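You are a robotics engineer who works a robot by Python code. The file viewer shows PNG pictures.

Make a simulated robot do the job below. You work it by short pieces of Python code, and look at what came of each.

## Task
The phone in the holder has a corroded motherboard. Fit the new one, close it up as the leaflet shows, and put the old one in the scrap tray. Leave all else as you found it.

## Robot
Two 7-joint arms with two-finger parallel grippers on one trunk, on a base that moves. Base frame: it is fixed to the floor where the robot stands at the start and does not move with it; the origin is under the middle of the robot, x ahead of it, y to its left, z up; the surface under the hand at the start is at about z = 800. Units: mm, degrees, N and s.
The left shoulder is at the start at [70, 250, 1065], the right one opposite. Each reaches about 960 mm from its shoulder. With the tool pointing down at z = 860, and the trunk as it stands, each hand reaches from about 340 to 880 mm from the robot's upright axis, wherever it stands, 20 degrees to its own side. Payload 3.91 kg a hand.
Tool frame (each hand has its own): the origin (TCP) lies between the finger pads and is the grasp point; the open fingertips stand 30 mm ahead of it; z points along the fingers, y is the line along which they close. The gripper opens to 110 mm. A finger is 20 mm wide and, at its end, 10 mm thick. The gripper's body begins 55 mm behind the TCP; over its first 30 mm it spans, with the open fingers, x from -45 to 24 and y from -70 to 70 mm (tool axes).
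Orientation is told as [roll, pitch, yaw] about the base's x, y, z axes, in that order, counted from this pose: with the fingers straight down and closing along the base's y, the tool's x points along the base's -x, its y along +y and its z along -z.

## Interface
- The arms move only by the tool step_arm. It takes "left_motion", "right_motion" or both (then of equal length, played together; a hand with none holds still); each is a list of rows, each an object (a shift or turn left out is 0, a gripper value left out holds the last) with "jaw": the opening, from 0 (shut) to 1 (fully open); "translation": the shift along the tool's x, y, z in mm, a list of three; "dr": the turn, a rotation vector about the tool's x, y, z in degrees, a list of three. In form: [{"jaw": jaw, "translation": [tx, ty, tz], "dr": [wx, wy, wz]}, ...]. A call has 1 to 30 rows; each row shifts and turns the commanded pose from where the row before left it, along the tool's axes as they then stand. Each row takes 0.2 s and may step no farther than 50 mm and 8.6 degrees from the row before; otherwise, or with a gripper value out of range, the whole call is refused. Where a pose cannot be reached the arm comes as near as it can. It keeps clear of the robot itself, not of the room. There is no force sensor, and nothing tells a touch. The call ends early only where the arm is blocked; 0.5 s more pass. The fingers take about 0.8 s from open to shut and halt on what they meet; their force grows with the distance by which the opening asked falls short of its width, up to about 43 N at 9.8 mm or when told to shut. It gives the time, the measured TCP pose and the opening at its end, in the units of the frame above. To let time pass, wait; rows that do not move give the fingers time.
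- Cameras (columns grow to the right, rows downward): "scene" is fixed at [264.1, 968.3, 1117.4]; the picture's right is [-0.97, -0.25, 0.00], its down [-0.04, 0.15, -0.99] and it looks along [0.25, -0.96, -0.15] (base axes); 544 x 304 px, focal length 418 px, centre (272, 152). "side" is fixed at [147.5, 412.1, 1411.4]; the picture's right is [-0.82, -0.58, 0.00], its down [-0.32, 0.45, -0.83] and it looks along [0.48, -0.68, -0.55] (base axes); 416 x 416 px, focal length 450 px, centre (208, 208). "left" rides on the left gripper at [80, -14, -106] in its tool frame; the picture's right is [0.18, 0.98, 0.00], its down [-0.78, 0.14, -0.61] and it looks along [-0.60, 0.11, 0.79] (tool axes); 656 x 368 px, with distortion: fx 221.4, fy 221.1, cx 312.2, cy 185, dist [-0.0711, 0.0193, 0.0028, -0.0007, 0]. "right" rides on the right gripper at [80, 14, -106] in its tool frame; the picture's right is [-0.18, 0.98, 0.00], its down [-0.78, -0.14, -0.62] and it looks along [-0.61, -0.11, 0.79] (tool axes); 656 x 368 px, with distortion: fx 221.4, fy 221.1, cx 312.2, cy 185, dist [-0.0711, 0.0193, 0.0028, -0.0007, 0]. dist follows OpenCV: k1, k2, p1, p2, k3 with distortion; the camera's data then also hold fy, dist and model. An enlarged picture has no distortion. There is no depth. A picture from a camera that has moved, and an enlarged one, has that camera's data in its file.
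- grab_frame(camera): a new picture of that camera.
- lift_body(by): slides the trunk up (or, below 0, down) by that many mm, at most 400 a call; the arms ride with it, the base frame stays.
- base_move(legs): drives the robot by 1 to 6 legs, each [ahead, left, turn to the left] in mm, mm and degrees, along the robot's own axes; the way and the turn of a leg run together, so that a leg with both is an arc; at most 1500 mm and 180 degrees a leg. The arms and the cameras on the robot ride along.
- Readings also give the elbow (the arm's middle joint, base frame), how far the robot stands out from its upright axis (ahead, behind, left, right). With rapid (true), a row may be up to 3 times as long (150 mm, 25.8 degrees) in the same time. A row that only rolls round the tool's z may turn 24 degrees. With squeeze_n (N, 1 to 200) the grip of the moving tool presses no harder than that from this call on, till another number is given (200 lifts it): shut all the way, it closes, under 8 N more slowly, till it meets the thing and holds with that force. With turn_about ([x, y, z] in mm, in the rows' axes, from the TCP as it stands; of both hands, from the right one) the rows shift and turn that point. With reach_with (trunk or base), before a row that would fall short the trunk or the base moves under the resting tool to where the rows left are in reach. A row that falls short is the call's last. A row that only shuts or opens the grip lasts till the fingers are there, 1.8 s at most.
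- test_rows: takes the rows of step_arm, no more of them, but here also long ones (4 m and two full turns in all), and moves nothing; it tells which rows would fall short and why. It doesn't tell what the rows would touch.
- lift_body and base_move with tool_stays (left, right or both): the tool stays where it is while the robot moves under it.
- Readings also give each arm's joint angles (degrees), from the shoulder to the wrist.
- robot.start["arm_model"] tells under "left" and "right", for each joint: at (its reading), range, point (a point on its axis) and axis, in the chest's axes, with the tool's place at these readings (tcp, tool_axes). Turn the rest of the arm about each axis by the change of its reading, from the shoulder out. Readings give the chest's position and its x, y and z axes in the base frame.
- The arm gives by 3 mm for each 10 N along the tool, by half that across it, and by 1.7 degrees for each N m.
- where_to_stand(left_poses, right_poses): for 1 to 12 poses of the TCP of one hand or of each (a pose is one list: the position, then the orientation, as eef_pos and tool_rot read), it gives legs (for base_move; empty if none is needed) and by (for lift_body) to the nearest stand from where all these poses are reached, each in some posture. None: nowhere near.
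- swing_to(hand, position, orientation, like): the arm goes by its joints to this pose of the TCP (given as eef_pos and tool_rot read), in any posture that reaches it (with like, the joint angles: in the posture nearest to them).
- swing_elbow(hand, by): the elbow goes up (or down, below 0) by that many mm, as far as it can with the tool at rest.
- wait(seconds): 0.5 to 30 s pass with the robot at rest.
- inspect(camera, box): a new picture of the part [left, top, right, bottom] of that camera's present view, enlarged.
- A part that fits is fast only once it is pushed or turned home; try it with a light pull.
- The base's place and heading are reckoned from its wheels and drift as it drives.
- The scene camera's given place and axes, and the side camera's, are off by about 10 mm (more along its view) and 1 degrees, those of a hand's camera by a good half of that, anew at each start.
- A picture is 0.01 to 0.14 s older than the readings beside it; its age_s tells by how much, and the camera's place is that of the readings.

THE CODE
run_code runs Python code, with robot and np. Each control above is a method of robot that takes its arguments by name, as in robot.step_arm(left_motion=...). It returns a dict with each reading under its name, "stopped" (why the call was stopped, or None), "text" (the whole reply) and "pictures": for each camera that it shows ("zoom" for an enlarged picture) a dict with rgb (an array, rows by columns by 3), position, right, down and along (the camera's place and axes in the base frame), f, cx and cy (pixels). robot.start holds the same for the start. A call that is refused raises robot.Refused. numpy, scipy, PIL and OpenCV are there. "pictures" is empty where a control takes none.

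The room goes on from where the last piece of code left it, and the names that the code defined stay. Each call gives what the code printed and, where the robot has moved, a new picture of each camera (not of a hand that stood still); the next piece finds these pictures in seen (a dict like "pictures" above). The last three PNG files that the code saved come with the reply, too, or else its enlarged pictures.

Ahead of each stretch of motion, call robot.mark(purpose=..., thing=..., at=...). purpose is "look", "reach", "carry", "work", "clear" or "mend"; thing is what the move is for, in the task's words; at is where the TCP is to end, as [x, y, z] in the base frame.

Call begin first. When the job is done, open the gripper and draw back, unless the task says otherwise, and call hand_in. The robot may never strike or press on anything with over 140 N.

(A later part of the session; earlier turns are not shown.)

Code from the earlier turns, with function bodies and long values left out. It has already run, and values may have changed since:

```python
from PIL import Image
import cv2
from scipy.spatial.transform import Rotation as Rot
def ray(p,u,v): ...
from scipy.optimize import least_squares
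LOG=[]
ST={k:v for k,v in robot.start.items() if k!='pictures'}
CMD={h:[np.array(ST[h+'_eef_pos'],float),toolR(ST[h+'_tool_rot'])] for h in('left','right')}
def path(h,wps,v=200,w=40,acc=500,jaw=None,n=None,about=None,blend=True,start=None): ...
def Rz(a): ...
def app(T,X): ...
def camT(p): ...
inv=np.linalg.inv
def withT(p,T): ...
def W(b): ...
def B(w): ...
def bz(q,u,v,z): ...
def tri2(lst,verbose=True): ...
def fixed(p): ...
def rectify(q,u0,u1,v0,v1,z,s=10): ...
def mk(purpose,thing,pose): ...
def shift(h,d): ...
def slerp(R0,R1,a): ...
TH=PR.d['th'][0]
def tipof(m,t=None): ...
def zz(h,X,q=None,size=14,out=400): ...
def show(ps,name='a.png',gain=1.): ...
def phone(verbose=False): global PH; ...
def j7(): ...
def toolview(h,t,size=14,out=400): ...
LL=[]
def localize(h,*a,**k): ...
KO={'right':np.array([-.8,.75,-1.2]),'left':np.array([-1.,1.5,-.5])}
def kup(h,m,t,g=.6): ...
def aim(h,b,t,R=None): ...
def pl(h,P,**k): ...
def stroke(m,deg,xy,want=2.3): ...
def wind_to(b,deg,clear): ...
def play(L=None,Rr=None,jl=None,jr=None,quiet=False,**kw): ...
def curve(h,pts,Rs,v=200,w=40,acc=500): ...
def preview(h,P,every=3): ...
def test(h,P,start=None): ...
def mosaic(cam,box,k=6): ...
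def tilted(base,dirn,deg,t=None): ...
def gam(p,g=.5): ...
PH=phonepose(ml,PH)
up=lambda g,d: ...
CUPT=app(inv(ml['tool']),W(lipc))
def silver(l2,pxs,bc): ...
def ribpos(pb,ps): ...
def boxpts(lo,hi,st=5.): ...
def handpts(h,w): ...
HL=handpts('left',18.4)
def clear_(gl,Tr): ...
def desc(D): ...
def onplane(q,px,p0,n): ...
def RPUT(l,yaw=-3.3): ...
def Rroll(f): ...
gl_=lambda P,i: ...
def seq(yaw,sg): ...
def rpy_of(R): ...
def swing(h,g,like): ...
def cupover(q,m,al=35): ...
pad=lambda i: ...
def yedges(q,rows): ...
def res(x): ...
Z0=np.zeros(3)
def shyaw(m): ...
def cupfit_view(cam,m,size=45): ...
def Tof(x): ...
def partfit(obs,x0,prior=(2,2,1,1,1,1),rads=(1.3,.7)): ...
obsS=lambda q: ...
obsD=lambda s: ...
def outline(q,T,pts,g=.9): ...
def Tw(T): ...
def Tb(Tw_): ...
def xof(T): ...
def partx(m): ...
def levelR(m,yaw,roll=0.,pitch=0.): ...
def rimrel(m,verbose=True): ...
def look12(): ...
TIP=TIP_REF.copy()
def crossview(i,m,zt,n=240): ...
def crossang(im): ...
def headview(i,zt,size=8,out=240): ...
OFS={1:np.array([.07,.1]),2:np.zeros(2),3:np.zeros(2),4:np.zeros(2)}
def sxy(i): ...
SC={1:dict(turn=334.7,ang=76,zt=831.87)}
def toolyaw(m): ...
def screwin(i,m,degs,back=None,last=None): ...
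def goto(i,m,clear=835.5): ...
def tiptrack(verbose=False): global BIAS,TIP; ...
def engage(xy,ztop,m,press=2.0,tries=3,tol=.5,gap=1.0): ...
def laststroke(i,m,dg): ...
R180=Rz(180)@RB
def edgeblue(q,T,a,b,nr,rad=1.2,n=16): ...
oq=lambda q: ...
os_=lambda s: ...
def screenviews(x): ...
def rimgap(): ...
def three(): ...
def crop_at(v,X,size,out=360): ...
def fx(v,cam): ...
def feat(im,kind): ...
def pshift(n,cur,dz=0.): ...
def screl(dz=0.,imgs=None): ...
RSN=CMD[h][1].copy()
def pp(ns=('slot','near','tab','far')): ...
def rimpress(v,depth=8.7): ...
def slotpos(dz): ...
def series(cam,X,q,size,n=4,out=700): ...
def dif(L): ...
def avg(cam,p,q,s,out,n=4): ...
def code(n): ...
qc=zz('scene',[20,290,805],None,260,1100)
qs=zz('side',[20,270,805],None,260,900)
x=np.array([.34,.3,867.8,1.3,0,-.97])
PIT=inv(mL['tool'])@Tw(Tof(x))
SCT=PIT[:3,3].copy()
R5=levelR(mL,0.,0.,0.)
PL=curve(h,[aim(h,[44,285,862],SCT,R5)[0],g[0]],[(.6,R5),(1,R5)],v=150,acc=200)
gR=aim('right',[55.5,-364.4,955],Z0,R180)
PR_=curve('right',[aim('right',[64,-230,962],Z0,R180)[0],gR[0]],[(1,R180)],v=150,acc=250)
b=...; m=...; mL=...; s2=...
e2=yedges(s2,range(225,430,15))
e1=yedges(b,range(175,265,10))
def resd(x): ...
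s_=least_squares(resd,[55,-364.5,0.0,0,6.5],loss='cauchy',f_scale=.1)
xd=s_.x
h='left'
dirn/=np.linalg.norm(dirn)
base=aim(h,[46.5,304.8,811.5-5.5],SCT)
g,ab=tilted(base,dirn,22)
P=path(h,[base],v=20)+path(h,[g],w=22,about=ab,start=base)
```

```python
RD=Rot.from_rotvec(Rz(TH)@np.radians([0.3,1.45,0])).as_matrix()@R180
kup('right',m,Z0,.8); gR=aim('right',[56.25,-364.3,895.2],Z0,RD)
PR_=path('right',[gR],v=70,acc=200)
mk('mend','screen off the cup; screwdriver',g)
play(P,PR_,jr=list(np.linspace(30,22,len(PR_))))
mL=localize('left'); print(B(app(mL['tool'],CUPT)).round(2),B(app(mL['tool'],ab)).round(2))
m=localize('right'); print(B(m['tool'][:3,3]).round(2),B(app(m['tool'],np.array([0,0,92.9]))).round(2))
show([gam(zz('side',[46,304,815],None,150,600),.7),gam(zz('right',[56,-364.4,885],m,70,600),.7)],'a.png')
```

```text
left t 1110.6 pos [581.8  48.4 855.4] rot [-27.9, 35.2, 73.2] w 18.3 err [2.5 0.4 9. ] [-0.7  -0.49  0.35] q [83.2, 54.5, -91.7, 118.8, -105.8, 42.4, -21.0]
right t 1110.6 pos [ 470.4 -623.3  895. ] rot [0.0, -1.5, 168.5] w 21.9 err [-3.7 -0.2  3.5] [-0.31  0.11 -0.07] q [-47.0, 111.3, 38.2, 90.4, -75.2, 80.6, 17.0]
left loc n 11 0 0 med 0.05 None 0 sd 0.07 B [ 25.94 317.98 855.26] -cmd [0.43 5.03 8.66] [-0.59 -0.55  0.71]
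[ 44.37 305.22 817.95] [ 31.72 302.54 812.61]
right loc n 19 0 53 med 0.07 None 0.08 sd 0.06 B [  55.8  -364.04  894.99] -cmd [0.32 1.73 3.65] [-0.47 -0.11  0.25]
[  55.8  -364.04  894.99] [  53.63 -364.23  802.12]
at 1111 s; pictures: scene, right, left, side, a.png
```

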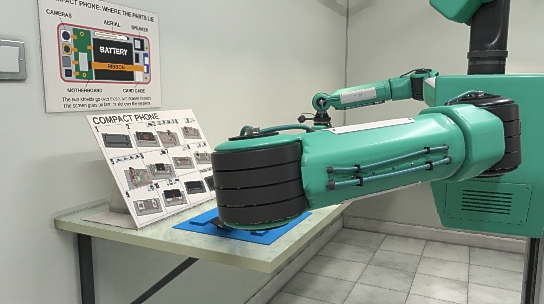

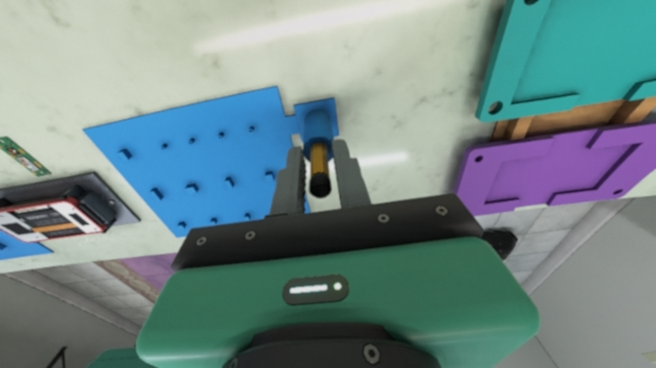

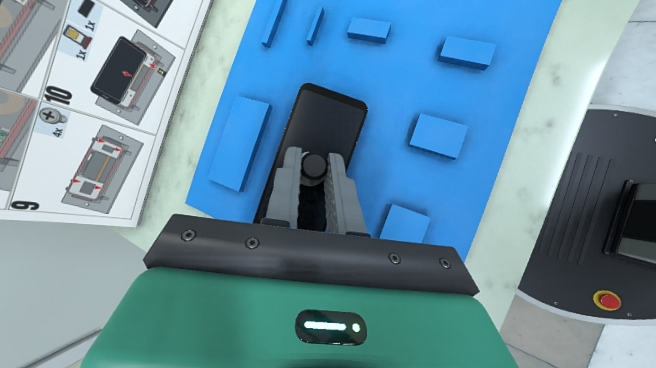

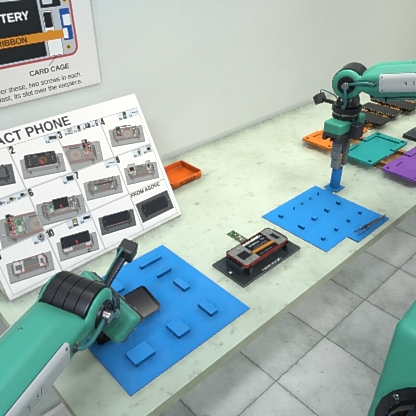

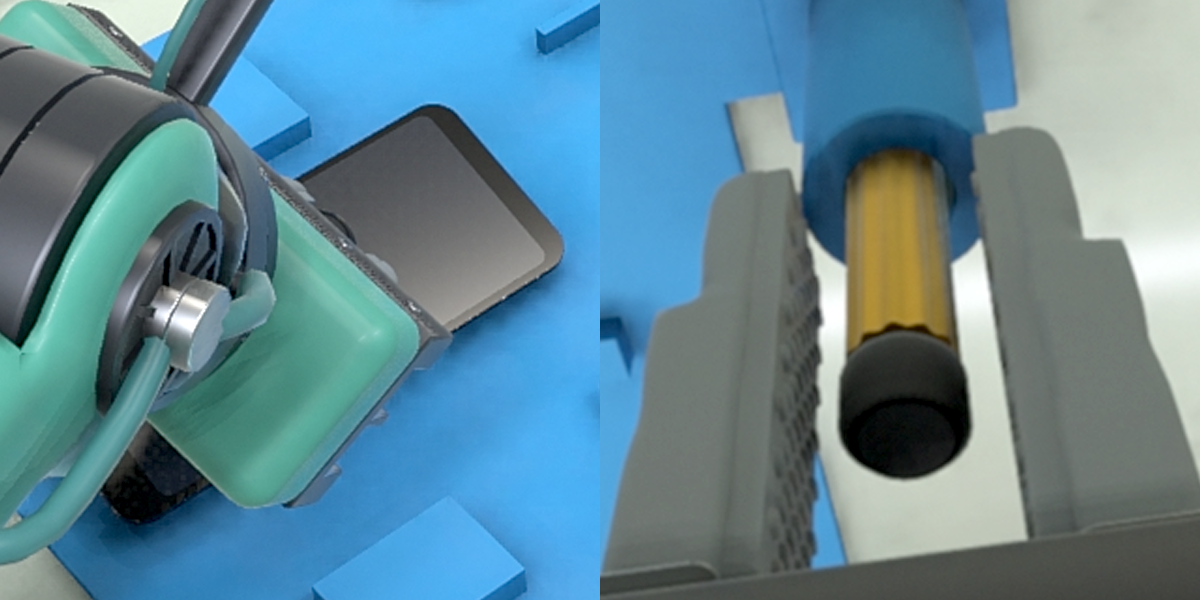

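```python
gl=shift('left',[0,0,30]); PL=path('left',[gl],v=35,acc=80)
g=shift('right',[.55,-.2,0])
mk('mend','suction cup off the screen; screwdriver',gl)
play(PL,[g]*len(PL),jr=[20,17,0,0,0,0,0],squeeze_n=200)
m=localize('right'); print(B(m['tool'][:3,3]).round(2),B(app(m['tool'],np.array([0,0,92.9]))).round(2))
DRV_HOME3={'T':m['tool'].copy(),'cmd':[CMD['right'][0].copy(),CMD['right'][1].copy()]}
mL=localize('left'); print(B(app(mL['tool'],CUPT)).round(2))
show([gam(zz('side',[46,304,815],None,170,600),.7),gam(zz('scene',[46,304,820],None,150,600),.7)],'a.png')
# plan the way to screw 4
h='right'; R0=CMD[h][1]; print(j7(),PH, phone(True))
for l in LL:
    if l[0]=='right' and 870<l[1]<925 and False: print(l[1])
js=[(round(l[1]),B(app(l[4],TIP)).round(0).tolist(),round(toolyaw({'tool':l[4]})),np.round(LOG[l[5]-1]['st']['right_joint angles']).tolist()) for l in LL if l[0]=='right' and 845<l[1]<925]
for j in js[::3]: print(j)
```

```text
left t 1112.8 pos [579.4  49.2 877.1] rot [-27.0, 34.6, 73.3] w 18.3 err [0.2 1.2 0.6] [ 0.09  0.04 -0.06] q [87.6, 54.4, -92.3, 119.2, -101.3, 44.6, -21.8]
right t 1112.8 pos [ 471.3 -624.8  895. ] rot [0.0, -1.5, 168.6] w 12.3 err [-3.3 -1.4  3.5] [-0.31  0.11  0.03] q [-46.5, 111.4, 38.3, 90.1, -74.9, 81.4, 16.8]
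right loc n 21 0 54 med 0.07 None 0.07 sd 0.06 B [  57.06 -364.53  895.48] -cmd [1.08 1.44 4.16] [-0.43  0.05  0.24]
[  57.06 -364.53  895.48] [  54.63 -364.66  802.61]
left loc n 12 0 0 med 0.06 None 0 sd 0.08 B [ 25.46 316.93 876.47] -cmd [-0.01  4.   -0.16] [0.19 0.11 0.25]
[ 43.35 304.52 838.78]
 phone [ 0.49 -0.06 -0.05] [('of', 27, np.float64(0.01)), ('or', 22, np.float64(0.07)), ('in', 30, np.float64(-0.01)), ('il', 30, np.float64(-0.02))]
16.8 [0.36398479 0.09623595 0.00293556] [ 0.48820947 -0.05831119 -0.04948747]
(845, [-21.0, 37.0, 834.0], -127, [-62.0, 142.0, 66.0, 116.0, -73.0, 75.0, -158.0])
(852, [-22.0, 37.0, 833.0], -119, [-61.0, 143.0, 64.0, 116.0, -72.0, 74.0, -166.0])
(853, [-21.0, 37.0, 833.0], -119, [-61.0, 143.0, 64.0, 116.0, -72.0, 74.0, -166.0])
(857, [-21.0, 36.0, 831.0], -55, [-54.0, 147.0, 54.0, 116.0, -68.0, 66.0, 127.0])
(862, [-21.0, 36.0, 833.0], -119, [-63.0, 142.0, 66.0, 116.0, -73.0, 75.0, -166.0])
(866, [-21.0, 36.0, 830.0], -55, [-54.0, 147.0, 54.0, 116.0, -68.0, 67.0, 127.0])
(870, [-21.0, 36.0, 832.0], -119, [-63.0, 142.0, 66.0, 116.0, -74.0, 75.0, -166.0])
(871, [-21.0, 37.0, 833.0], -119, [-63.0, 142.0, 66.0, 116.0, -74.0, 75.0, -166.0])
(878, [-21.0, 37.0, 832.0], -119, [-63.0, 142.0, 66.0, 116.0, -74.0, 75.0, -166.0])
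(880, [-21.0, 37.0, 830.0], -119, [-63.0, 142.0, 66.0, 116.0, -74.0, 75.0, -166.0])
(887, [22.0, 36.0, 833.0], -122, [-65.0, 144.0, 67.0, 108.0, -73.0, 77.0, -168.0])
(894, [22.0, 36.0, 833.0], -124, [-64.0, 144.0, 66.0, 108.0, -73.0, 76.0, -167.0])
(901, [21.0, 37.0, 833.0], -123, [-65.0, 144.0, 67.0, 108.0, -73.0, 77.0, -167.0])
(902, [22.0, 37.0, 830.0], -123, [-65.0, 144.0, 66.0, 108.0, -74.0, 76.0, -167.0])
(910, [21.0, 37.0, 832.0], -123, [-65.0, 144.0, 66.0, 108.0, -73.0, 76.0, -167.0])
(914, [22.0, 36.0, 830.0], -59, [-59.0, 147.0, 58.0, 108.0, -69.0, 71.0, 127.0])
(918, [22.0, 37.0, 830.0], -123, [-65.0, 144.0, 66.0, 108.0, -73.0, 76.0, -167.0])
at 1113 s; pictures: scene, right, left, side, a.png
```

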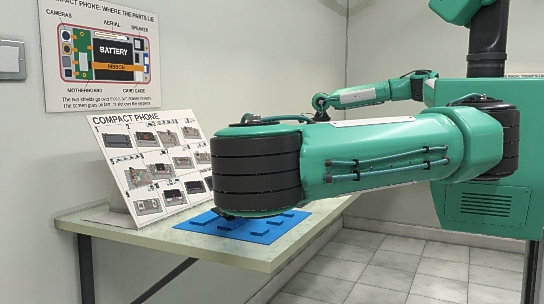

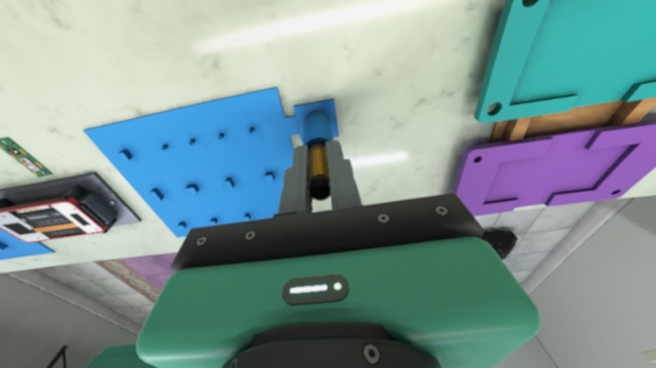

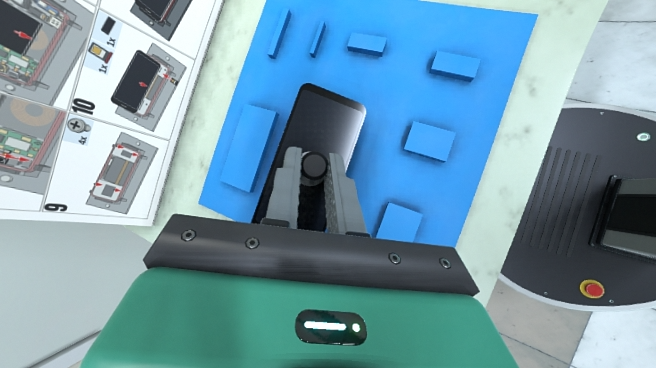

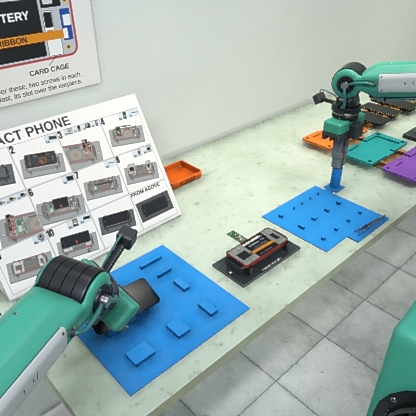

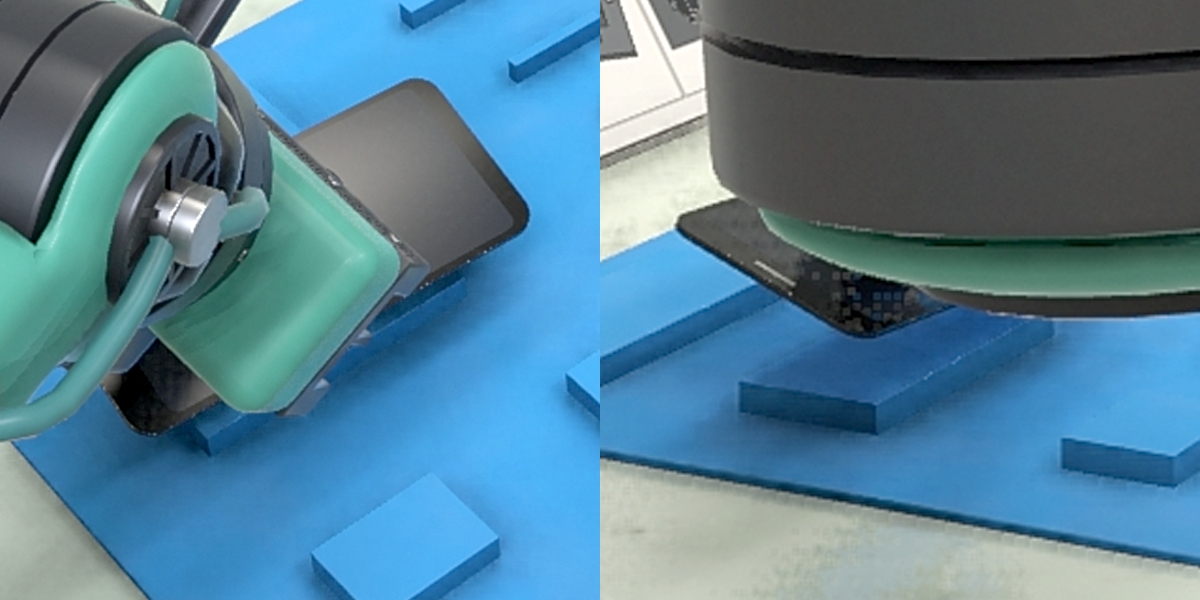

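```python
h='left'
Rl=base[1]; KO[h]=np.array([.8,3.6,.5])
g0=aim(h,[54,304.8,816.5],SCT,Rl); base=aim(h,[54,304.8,811.5-6.0],SCT,Rl); g,ab=tilted(base,dirn,20)
gm_=(up(aim(h,[52,304.8,828],SCT,slerp(CMD[h][1],Rl,.75)),[0,0,0]),slerp(CMD[h][1],Rl,.75))
P=path(h,[gm_,g0],v=35,w=25,about=SCT)+path(h,[base],v=20,start=g0)+[base]+path(h,[g],w=16,about=ab,start=base)
print([B(p+R@SCT).round(0).tolist() for p,R in P])
if test(h,P):
    mk('mend','screen off the cup',g); play(P)
    mL=localize('left'); print(B(app(mL['tool'],CUPT)).round(2),B(app(mL['tool'],ab)).round(2))
    show([gam(zz('side',[50,304,815],None,170,600),.7),gam(zz('scene',[50,320,815],None,120,600),.7)],'a.png')
```

```text
[[45.0, 301.0, 837.0], [47.0, 301.0, 834.0], [49.0, 301.0, 831.0], [51.0, 301.0, 827.0], [52.0, 301.0, 821.0], [53.0, 301.0, 816.0], [53.0, 301.0, 812.0], [53.0, 301.0, 809.0], [53.0, 301.0, 805.0], [53.0, 301.0, 805.0], [53.0, 301.0, 805.0], [53.0, 301.0, 806.0], [53.0, 301.0, 806.0], [53.0, 301.0, 807.0], [53.0, 301.0, 808.0], [53.0, 301.0, 809.0], [52.0, 301.0, 809.0], [52.0, 301.0, 810.0], [52.0, 301.0, 810.0]]
every row is in reach
left t 1116.8 pos [588.9  45.6 853.4] rot [-24.9, 35.5, 74.8] w 18.4 err [-0.  -0.7  6.6] [-0.33 -0.05  0.27] q [85.6, 53.2, -93.4, 116.1, -100.1, 42.7, -23.8]
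left loc n 11 0 0 med 0.04 None 0 sd 0.06 B [ 35.51 317.27 852.68] -cmd [0.18 4.06 5.74] [-0.3  -0.01  0.54]
[ 52.25 304.37 814.64] [ 39.36 301.73 809.85]
at 1117 s; pictures: scene, left, side, a.png
```

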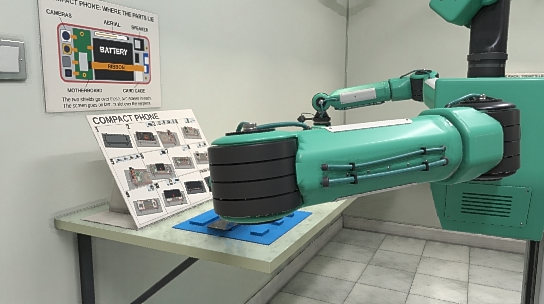

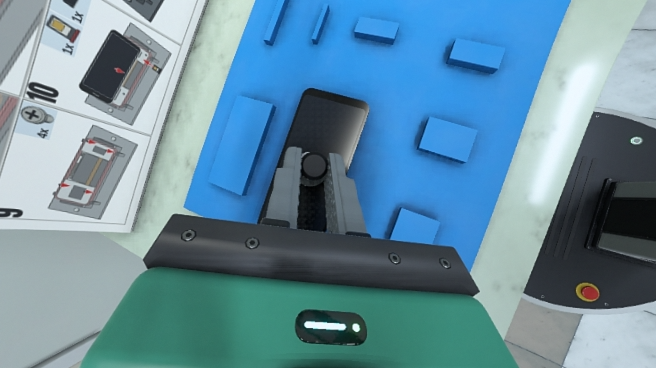

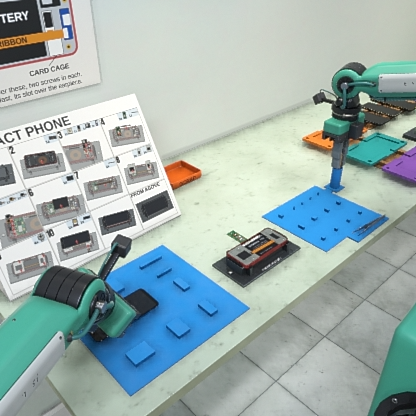

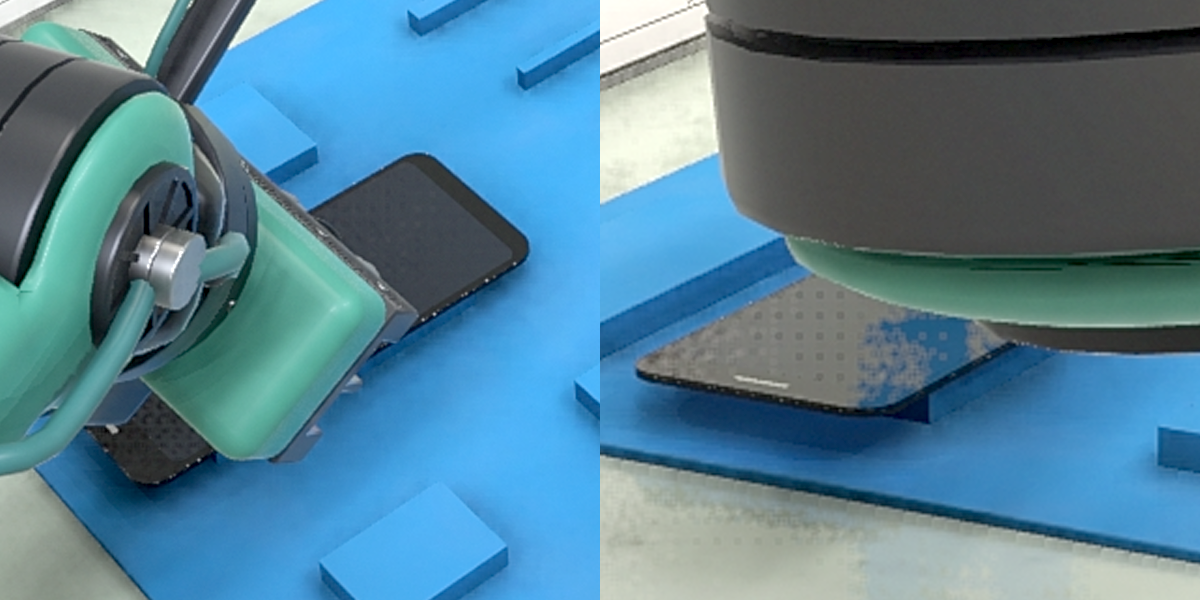

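```python
h='right'; TIP=np.array([-.3,0,92.9]); 
gl1=shift('left',[0,0,16]); gl=aim('left',[45,285,865],CUPT,RSN)
PL=path('left',[gl1],v=30,acc=80); PL+=path('left',[gl],v=60,w=18,acc=120,start=gl1,about=CUPT)
p0,R0=CMD[h]; g1=(p0+R0@np.array([0,0,-70.]),R0); P1=path(h,[g1],v=90,acc=300)
RV=Rz(-70)@R180; KO[h]=np.array([0.,.8,1.5])
keep=CMD[h]; CMD[h]=list(g1); xy=sxy(4); g=aim(h,[*xy,838],TIP,RV)
P2=curve(h,[W([54,-340,978]),W([*xy+[0,-15],965]),g[0]],[(.8,RV),(1,RV)],v=200,w=34,acc=350); CMD[h]=keep
P=P1+P2; print(len(P),[B(p+R@TIP).round(0).tolist() for p,R in P]); preview(h,P,4)
if test(h,P) and test('left',PL):
    mk('mend','screwdriver to the big shield',g); play(PL,P)
    phone(True); m=localize(h); tiptrack(True); print(tipof(m),j7(),toolyaw(m))
    a=toolview('right',TIP,14,400); b_=zz('side',tipof(m),None,14,400); c_=zz('side',[54,304,812],None,170,400)
    show([gam(a,.8),gam(b_,.8),gam(c_,.8)],'a.png')
```

```text
22 [[53.0, -365.0, 803.0], [54.0, -366.0, 817.0], [54.0, -366.0, 833.0], [55.0, -366.0, 850.0], [55.0, -366.0, 864.0], [55.0, -366.0, 868.0], [54.0, -361.0, 871.0], [53.0, -347.0, 879.0], [48.0, -322.0, 884.0], [42.0, -290.0, 883.0], [35.0, -258.0, 882.0], [29.0, -227.0, 881.0], [23.0, -195.0, 880.0], [17.0, -164.0, 879.0], [10.0, -132.0, 878.0], [4.0, -101.0, 877.0], [-2.0, -70.0, 875.0], [-9.0, -38.0, 874.0], [-16.0, -2.0, 873.0], [-21.0, 26.0, 860.0], [-21.0, 34.0, 842.0], [-21.0, 36.0, 836.0]]
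every row is in reach
[-48. 113.  39.  88. -74.  81.  16.] 0.0 [  56. -366.  896.] [[-295.0, -449.0, 1149.0], [61.0, -367.0, 1086.0]]
[-43. 114.  40.  86. -72.  87.  15.] 0.0 [  58. -366.  956.] [[-299.0, -445.0, 1166.0], [63.0, -367.0, 1146.0]]
[-40. 116.  41.  91. -70.  88.  31.] 0.0 [  50. -322.  977.] [[-297.0, -439.0, 1180.0], [55.0, -324.0, 1167.0]]
[-40. 123.  41. 105. -66.  81.  74.] 0.0 [  24. -196.  973.] [[-272.0, -410.0, 1217.0], [27.0, -198.0, 1163.0]]
[-40. 137.  43. 113. -60.  71. 115.] 0.0 [ -2. -70. 968.] [[-227.0, -342.0, 1271.0], [-1.0, -71.0, 1158.0]]
[-50. 147.  53. 114. -63.  67. 138.] 0.0 [-21.  33. 935.] [[-165.0, -280.0, 1260.0], [-21.0, 33.0, 1125.0]]
every row is in reach
every row is in reach
left t 1122.0 pos [591.5  26.2 906.9] rot [-0.7, 35.1, 88.8] w 18.4 err [ 0.6 -1.1  1.3] [ 0.02  0.12 -0.32] q [91.7, 46.6, -89.9, 106.5, -74.1, 58.7, -27.0]
right t 1122.0 pos [ 478.2 -214.5  930.6] rot [-0.1, 0.4, 98.4] w 12.3 err [-0.6  0.1  1.2] [-0.34 -0.16 -0.17] q [-51.6, 146.5, 55.1, 115.3, -65.3, 68.3, 140.8]
 phone [ 0.49 -0.06 -0.05] [('of', 17, np.float64(0.01)), ('or', 21, np.float64(0.08)), ('in', 30, np.float64(-0.01)), ('il', 30, np.float64(-0.03))]
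right loc n 8 3 42 med 0.03 0.06 0.1 sd 0.12 B [-20.44  36.6  930.01] -cmd [0.45 1.07 0.6 ] [-0.38 -0.21  0.16]
  tip [-0.62 -0.04 92.9 ] score 1.62 
[-20.26760899  36.57550738 837.10424478] 140.8 -69.83545827178075
at 1122 s; pictures: scene, right, left, side, a.png
```

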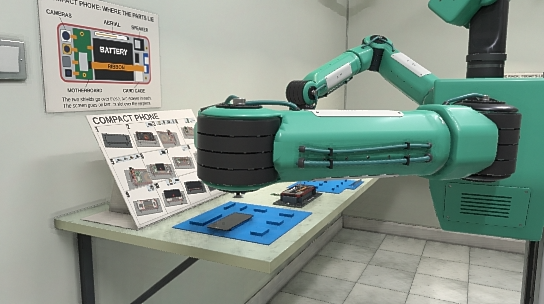

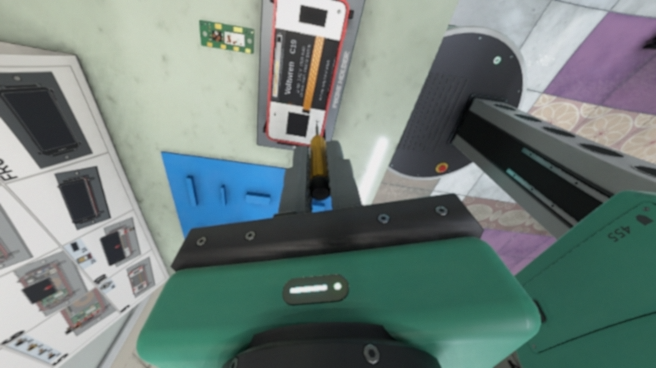

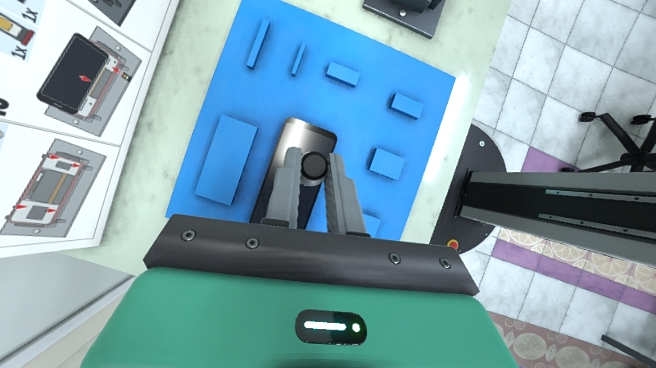

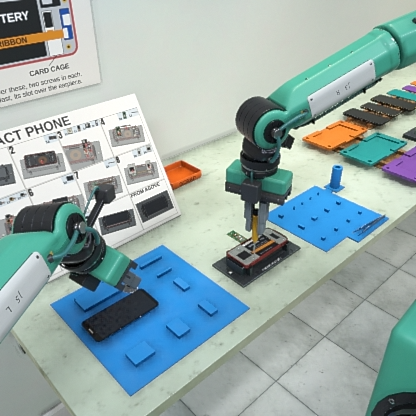

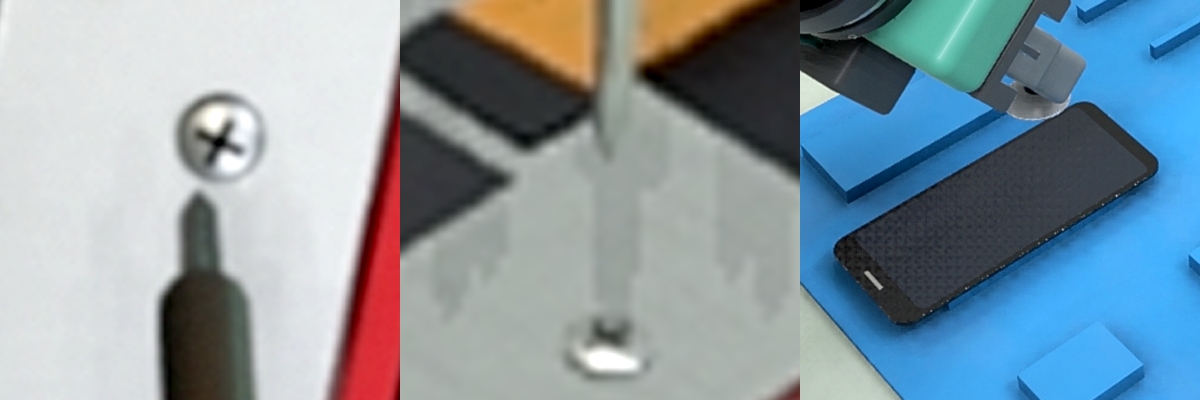

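```python
aw=withT(a,m['tool']@camT(a))
X=tri2([(aw,200,191),(b_,609-400,162)]); print('tip',app(inv(m['tool']),X).round(2),TIP.round(2))
print('screw4',B(tri2([(aw,220,140),(b_,609-400,334)])).round(2),sxy(4))
q3=zz('right',[*sxy(3),831],m,14,400); s3=zz('side',[*sxy(3),831],None,14,400)
q5=zz('right',[-9,28,831],m,20,400)
show([gam(q3,.9),gam(s3,.9),gam(q5,.8)],'a.png')
qa=zz('right',[-8,-10,829],m,110,1100)
Image.fromarray(gam(dict(rgb=rectify(qa,-31,31,-68,45,828.9,11)),.7)).save('b.png')
p0,R0=CMD['right']; c0=p0+R0@TIP-[0,0,7]
test('right',[(c0-R0@Rz(-a_)@TIP,R0@Rz(-a_)) for a_ in np.linspace(0,308,15)])
```

```text
B [-20.05  35.85 838.25] miss [0.07, 0.07]
tip [ 0.15  0.   91.76] [-0.62 -0.04 92.9 ]
B [-21.04  36.48 831.47] miss [0.03, 0.03]
screw4 [-21.04  36.48 831.47] [-20.9456077   36.66749856]
every row is in reach
at 1122 s; pictures: scene, side, a.png, b.png
```

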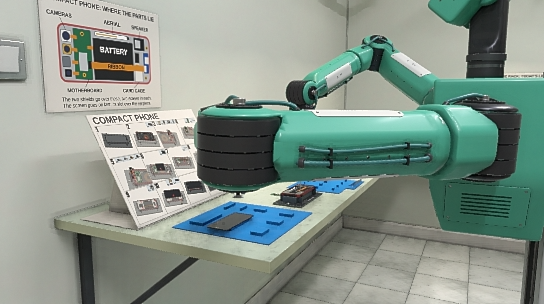

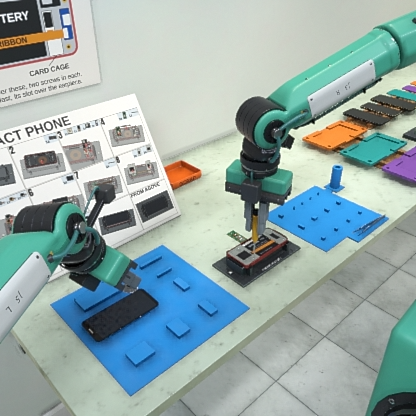

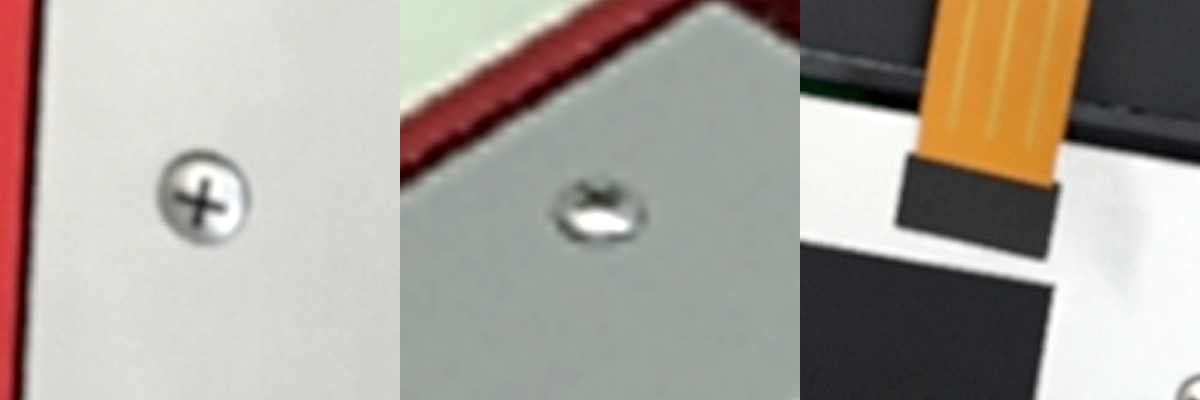

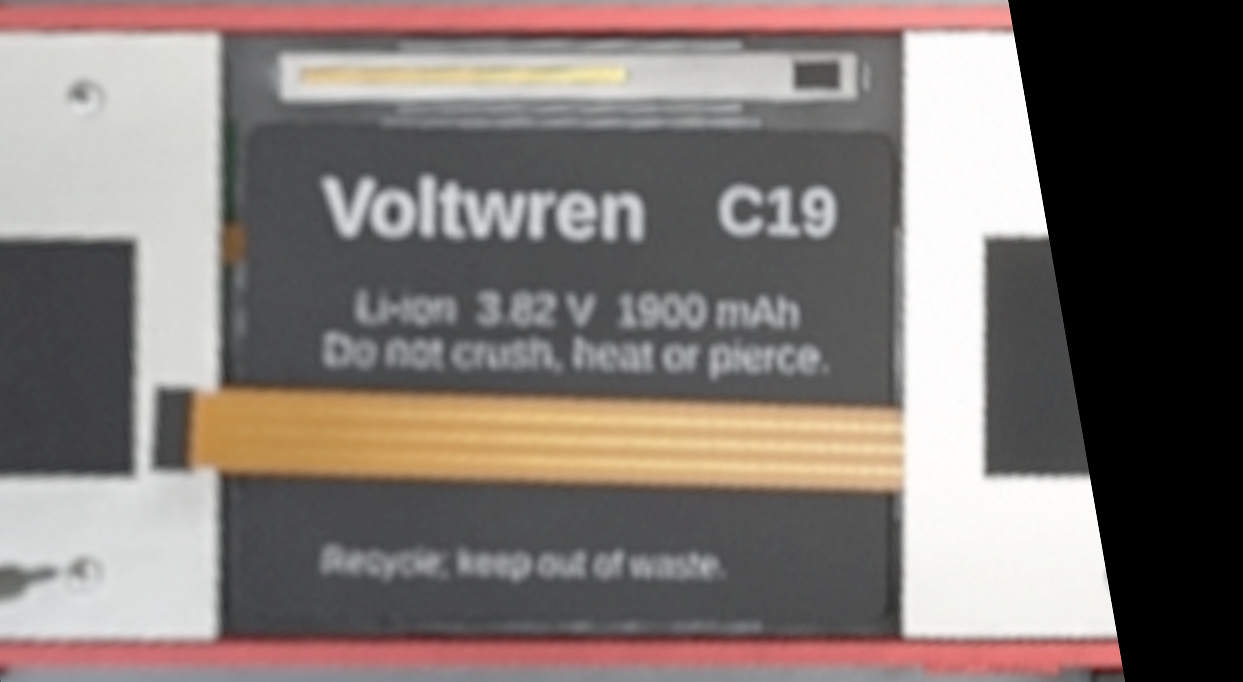

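```python
def screwout(i,m,degs,last=None):
    s=SC[i]; strip=[]
    for k,dg in enumerate(degs):
        mk('mend',f'screw {i}',aim('right',[*sxy(i),s['zt']-1.2],TIP))
        m,ok=engage(sxy(i),s['zt'],m)
        if not ok: return m,'noseat',strip
        z0=tipof(m)[2]; dg=min(dg,j7()+166+5); a=toolview('right',TIP,6,160)
        m=stroke(m,dg,sxy(i)); phone(); tiptrack(); t=tipof(m); a2=toolview('right',TIP,6,160)
        print('  stroke',round(dg),(t-np.r_[sxy(i),z0]).round(2),'z',t[2].round(2),'j7',j7(),'PH',PH.round(2),'TIP',TIP.round(2))
        s['turn']+=dg; s['zt']=min(832.2,830.8+.35*s['turn']/360)+s['up']; s['exp']=(s['ang']+dg)%90
        if np.hypot(*(t[:2]-sxy(i)))>1.1: return m,'slipped',strip+[np.concatenate([gam(a,.8),gam(a2,.8)])]
        if k==len(degs)-1 and last=='stay': return m,'out',strip+[np.concatenate([gam(a,.8),gam(a2,.8)])]
        m=wind_to([*sxy(i),s['zt']+1.7],-dg,s['zt']+2.8); phone(); tiptrack()
        cv=crossview(i,m,s['zt'],240); ca=crossang(cv); lag=(ca[1]-s['exp']+45)%90-45; s['ang']=ca[1]
        print('  total',round(s['turn']),'cross',ca[1],'expected',round(s['exp']),'lag',round(lag),'q',round(ca[0],2),'off',np.round(ca[2:],2),'j7',j7())
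        strip.append(np.concatenate([gam(a,.8),gam(a2,.8),cv2.resize(cv,(160,160)),headview(i,s['zt'],8,160)]))
        if abs(lag)>9: return m,'lag',strip
    return m,'done',strip
OFS[4]=np.array([-.05,.05]); ca=crossang(crossview(4,m,831.4)); print(ca)
SC[4]=dict(turn=0,ang=ca[1],zt=831.3,up=.5)
kup('right',m,TIP,1.)
Rv=Rot.from_rotvec(Rz(TH)@np.radians([.35,.2,0])).as_matrix()@CMD['right'][1]
mk('mend','screw 4',aim('right',[*sxy(4),830],TIP))
pl('right',[aim('right',[*sxy(4),832.8],TIP,Rv)]); m=localize('right'); print(tipof(m).round(2))
m,st,strip=screwout(4,m,[306,306]); print(st,SC[4]); 
if strip: show(strip,'a.png')
```

```text
(0.3054189682006836, 74, np.float64(-0.1), np.float64(0.15))
right loc n 8 3 43 med 0.03 0.07 0.09 sd 0.12 B [-20.55  35.49 925.35] -cmd [0.77 0.53 0.24] [-0.28 -0.17  0.15]
[-20.82  36.17 832.45]
  engage n 0 from [-0.19  0.42 -0.15] -> [ 0.32 -0.59  0.59]
  engage n 1 from [-0.28  0.03  0.24] -> [0.17 0.12 0.41]
  engage n 1 from [-0.25 -0.13  0.33] -> [-0.27 -0.44  0.  ]
noseat {'turn': 0, 'ang': 74, 'zt': 831.3, 'up': 0.5}
at 1127 s; pictures: scene, right, side, 15003_zoom.png, 15004_zoom.png, 15005_zoom.png
```

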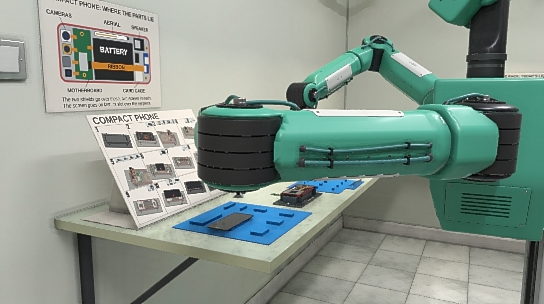

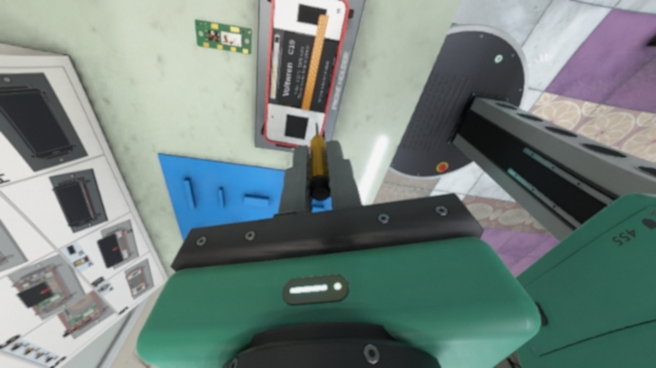

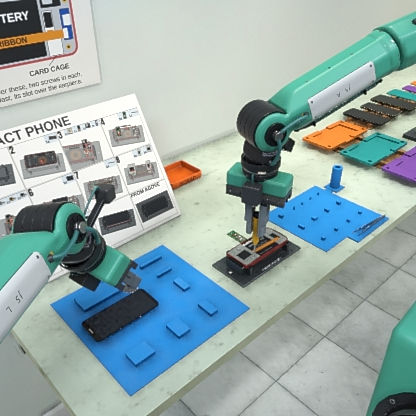

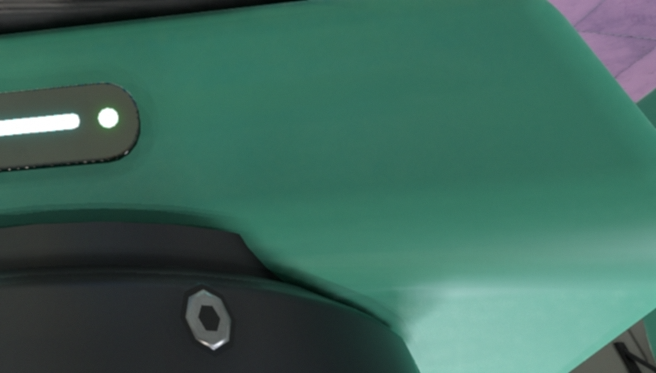

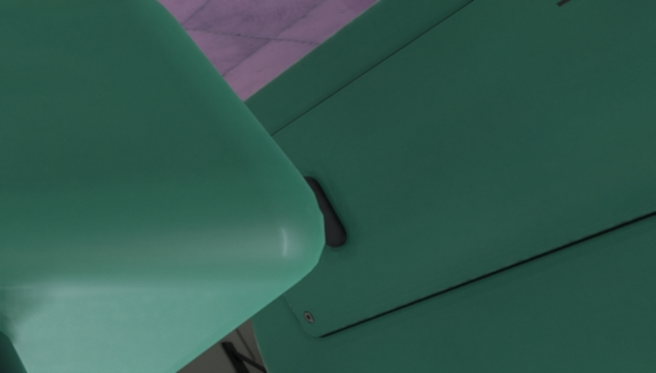

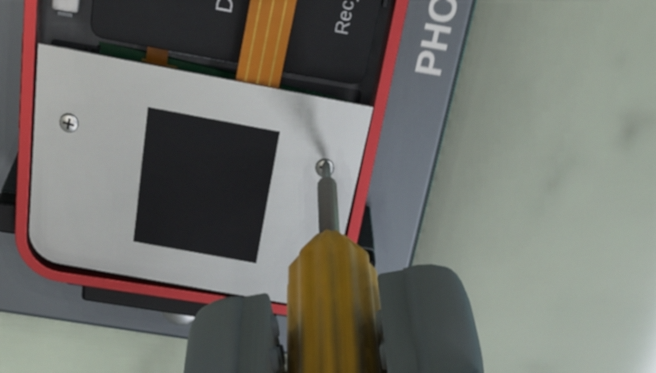

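```python
qa=zz('right',[-8,0,829],m,150,1300)
Image.fromarray(gam(dict(rgb=rectify(qa,-34,34,-70,70,829.5,10)),.8)).save('a.png')
ims=[gam(avg('side',[0,42,830],None,70,640,2),.8),gam(avg('side',[-5,-48,830],None,70,640,2),.8)]
ims2=[gam(avg('scene',[0,45,830],None,75,640,2),.7),gam(avg('scene',[-5,-45,830],None,60,640,2),.7)]
Image.fromarray(np.concatenate([np.concatenate(ims,1),np.concatenate(ims2,1)])).save('b.png'); print(tipof(m).round(2), phone(True))
```

```text
phone [ 0.44 -0.19 -0.26] [('of', 12, np.float64(0.17)), ('or', 17, np.float64(0.15)), ('in', 30, np.float64(-0.02)), ('il', 30, np.float64(-0.02))]
[-21.26  36.13 831.3 ] [ 0.44107349 -0.19357445 -0.26128139]
at 1127 s; pictures: a.png, b.png
```

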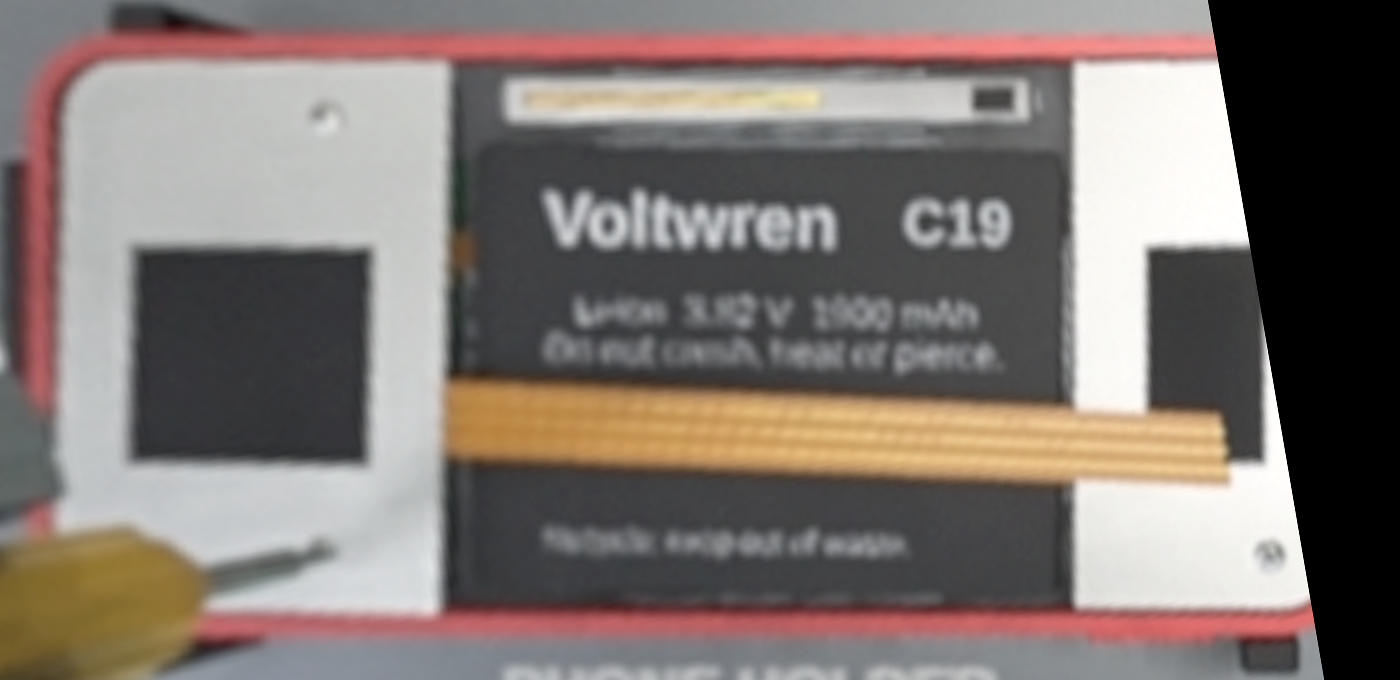

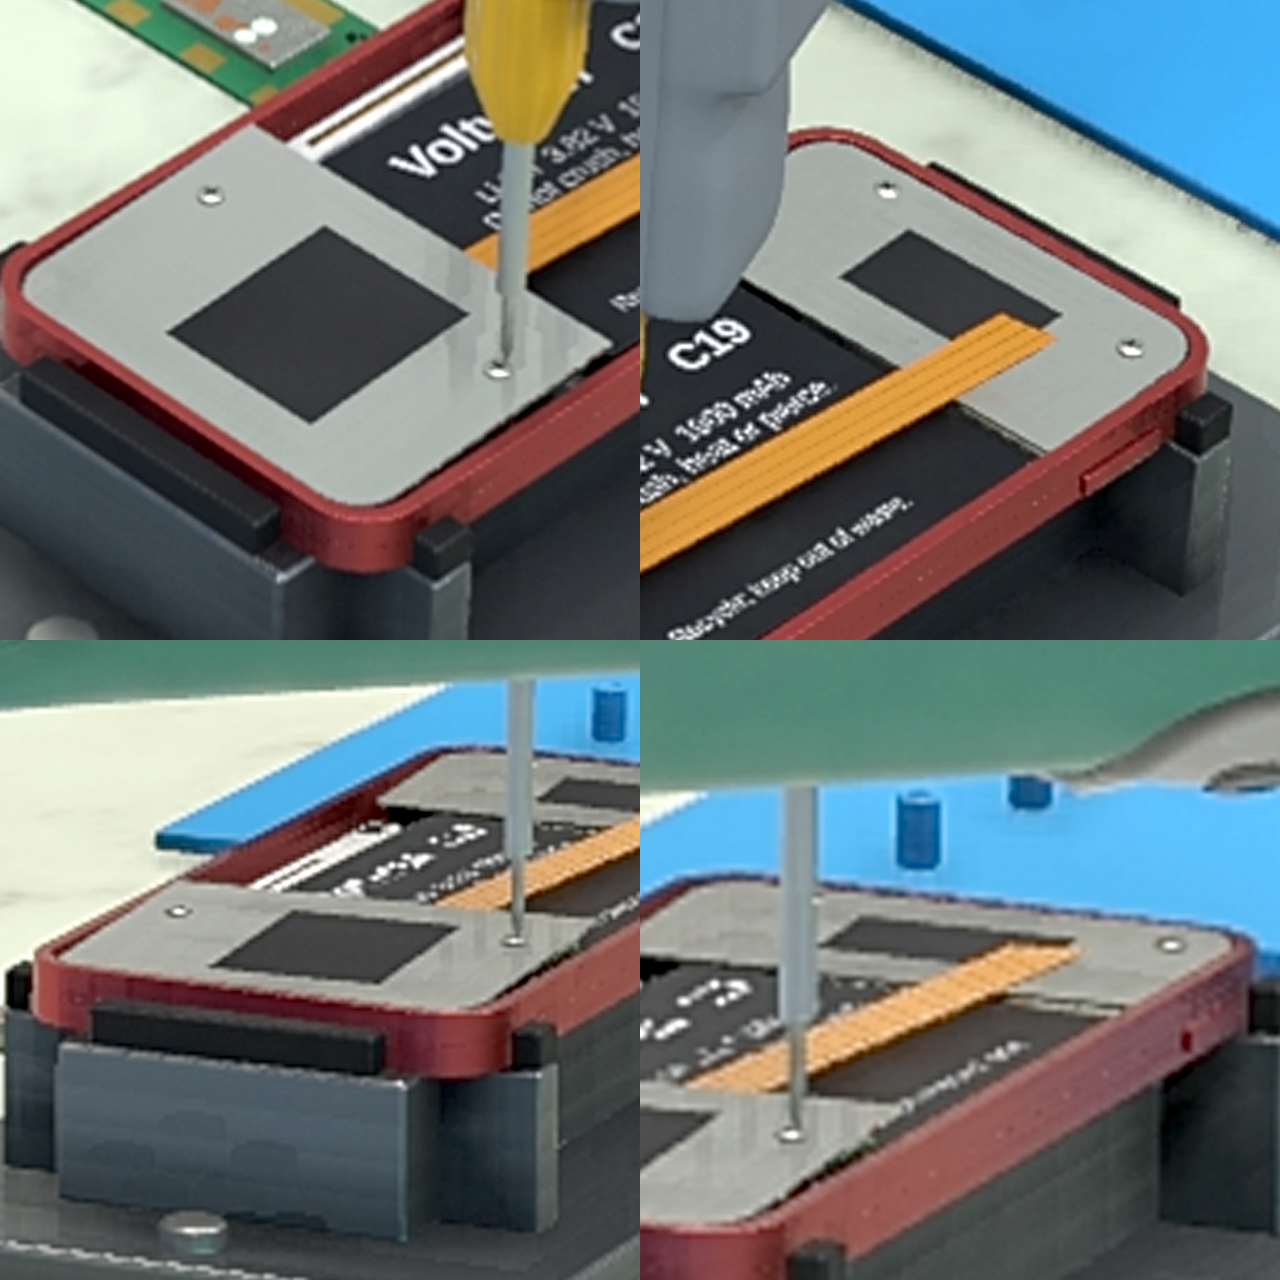

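```python
a=toolview('right',TIP,8,420); s4=avg('side',[*sxy(4),832],None,10,420,3); c4=avg('scene',[*sxy(4),832],None,14,420,3)
q3=zz('right',[*sxy(3),832],m,8,420); s3=avg('side',[*sxy(3),832],None,10,420,3); c3=avg('scene',[*sxy(3),832],None,14,420,3)
s2=avg('side',[*sxy(2),831],None,10,420,3); c2=avg('scene',[*sxy(2),831],None,14,420,3); e_=avg('scene',[-27,35,831],None,22,420,3)
Image.fromarray(np.concatenate([np.concatenate([gam(k,.85) for k in r_],1) for r_ in([a,s4,c4],[q3,s3,c3],[e_,s2,c2])])).save('a.png')
print(sxy(4),sxy(3),sxy(2),tipof(m).round(2),(m['tool'][:3,3]-CMD['right'][0]).round(2))
```

```text
[-20.91275293  36.51191906] [22.07098854 36.30507079] [-21.70820312 -57.02486794] [-21.26  36.13 831.3 ] [0.63 0.62 2.49]
at 1127 s; pictures: a.png
```

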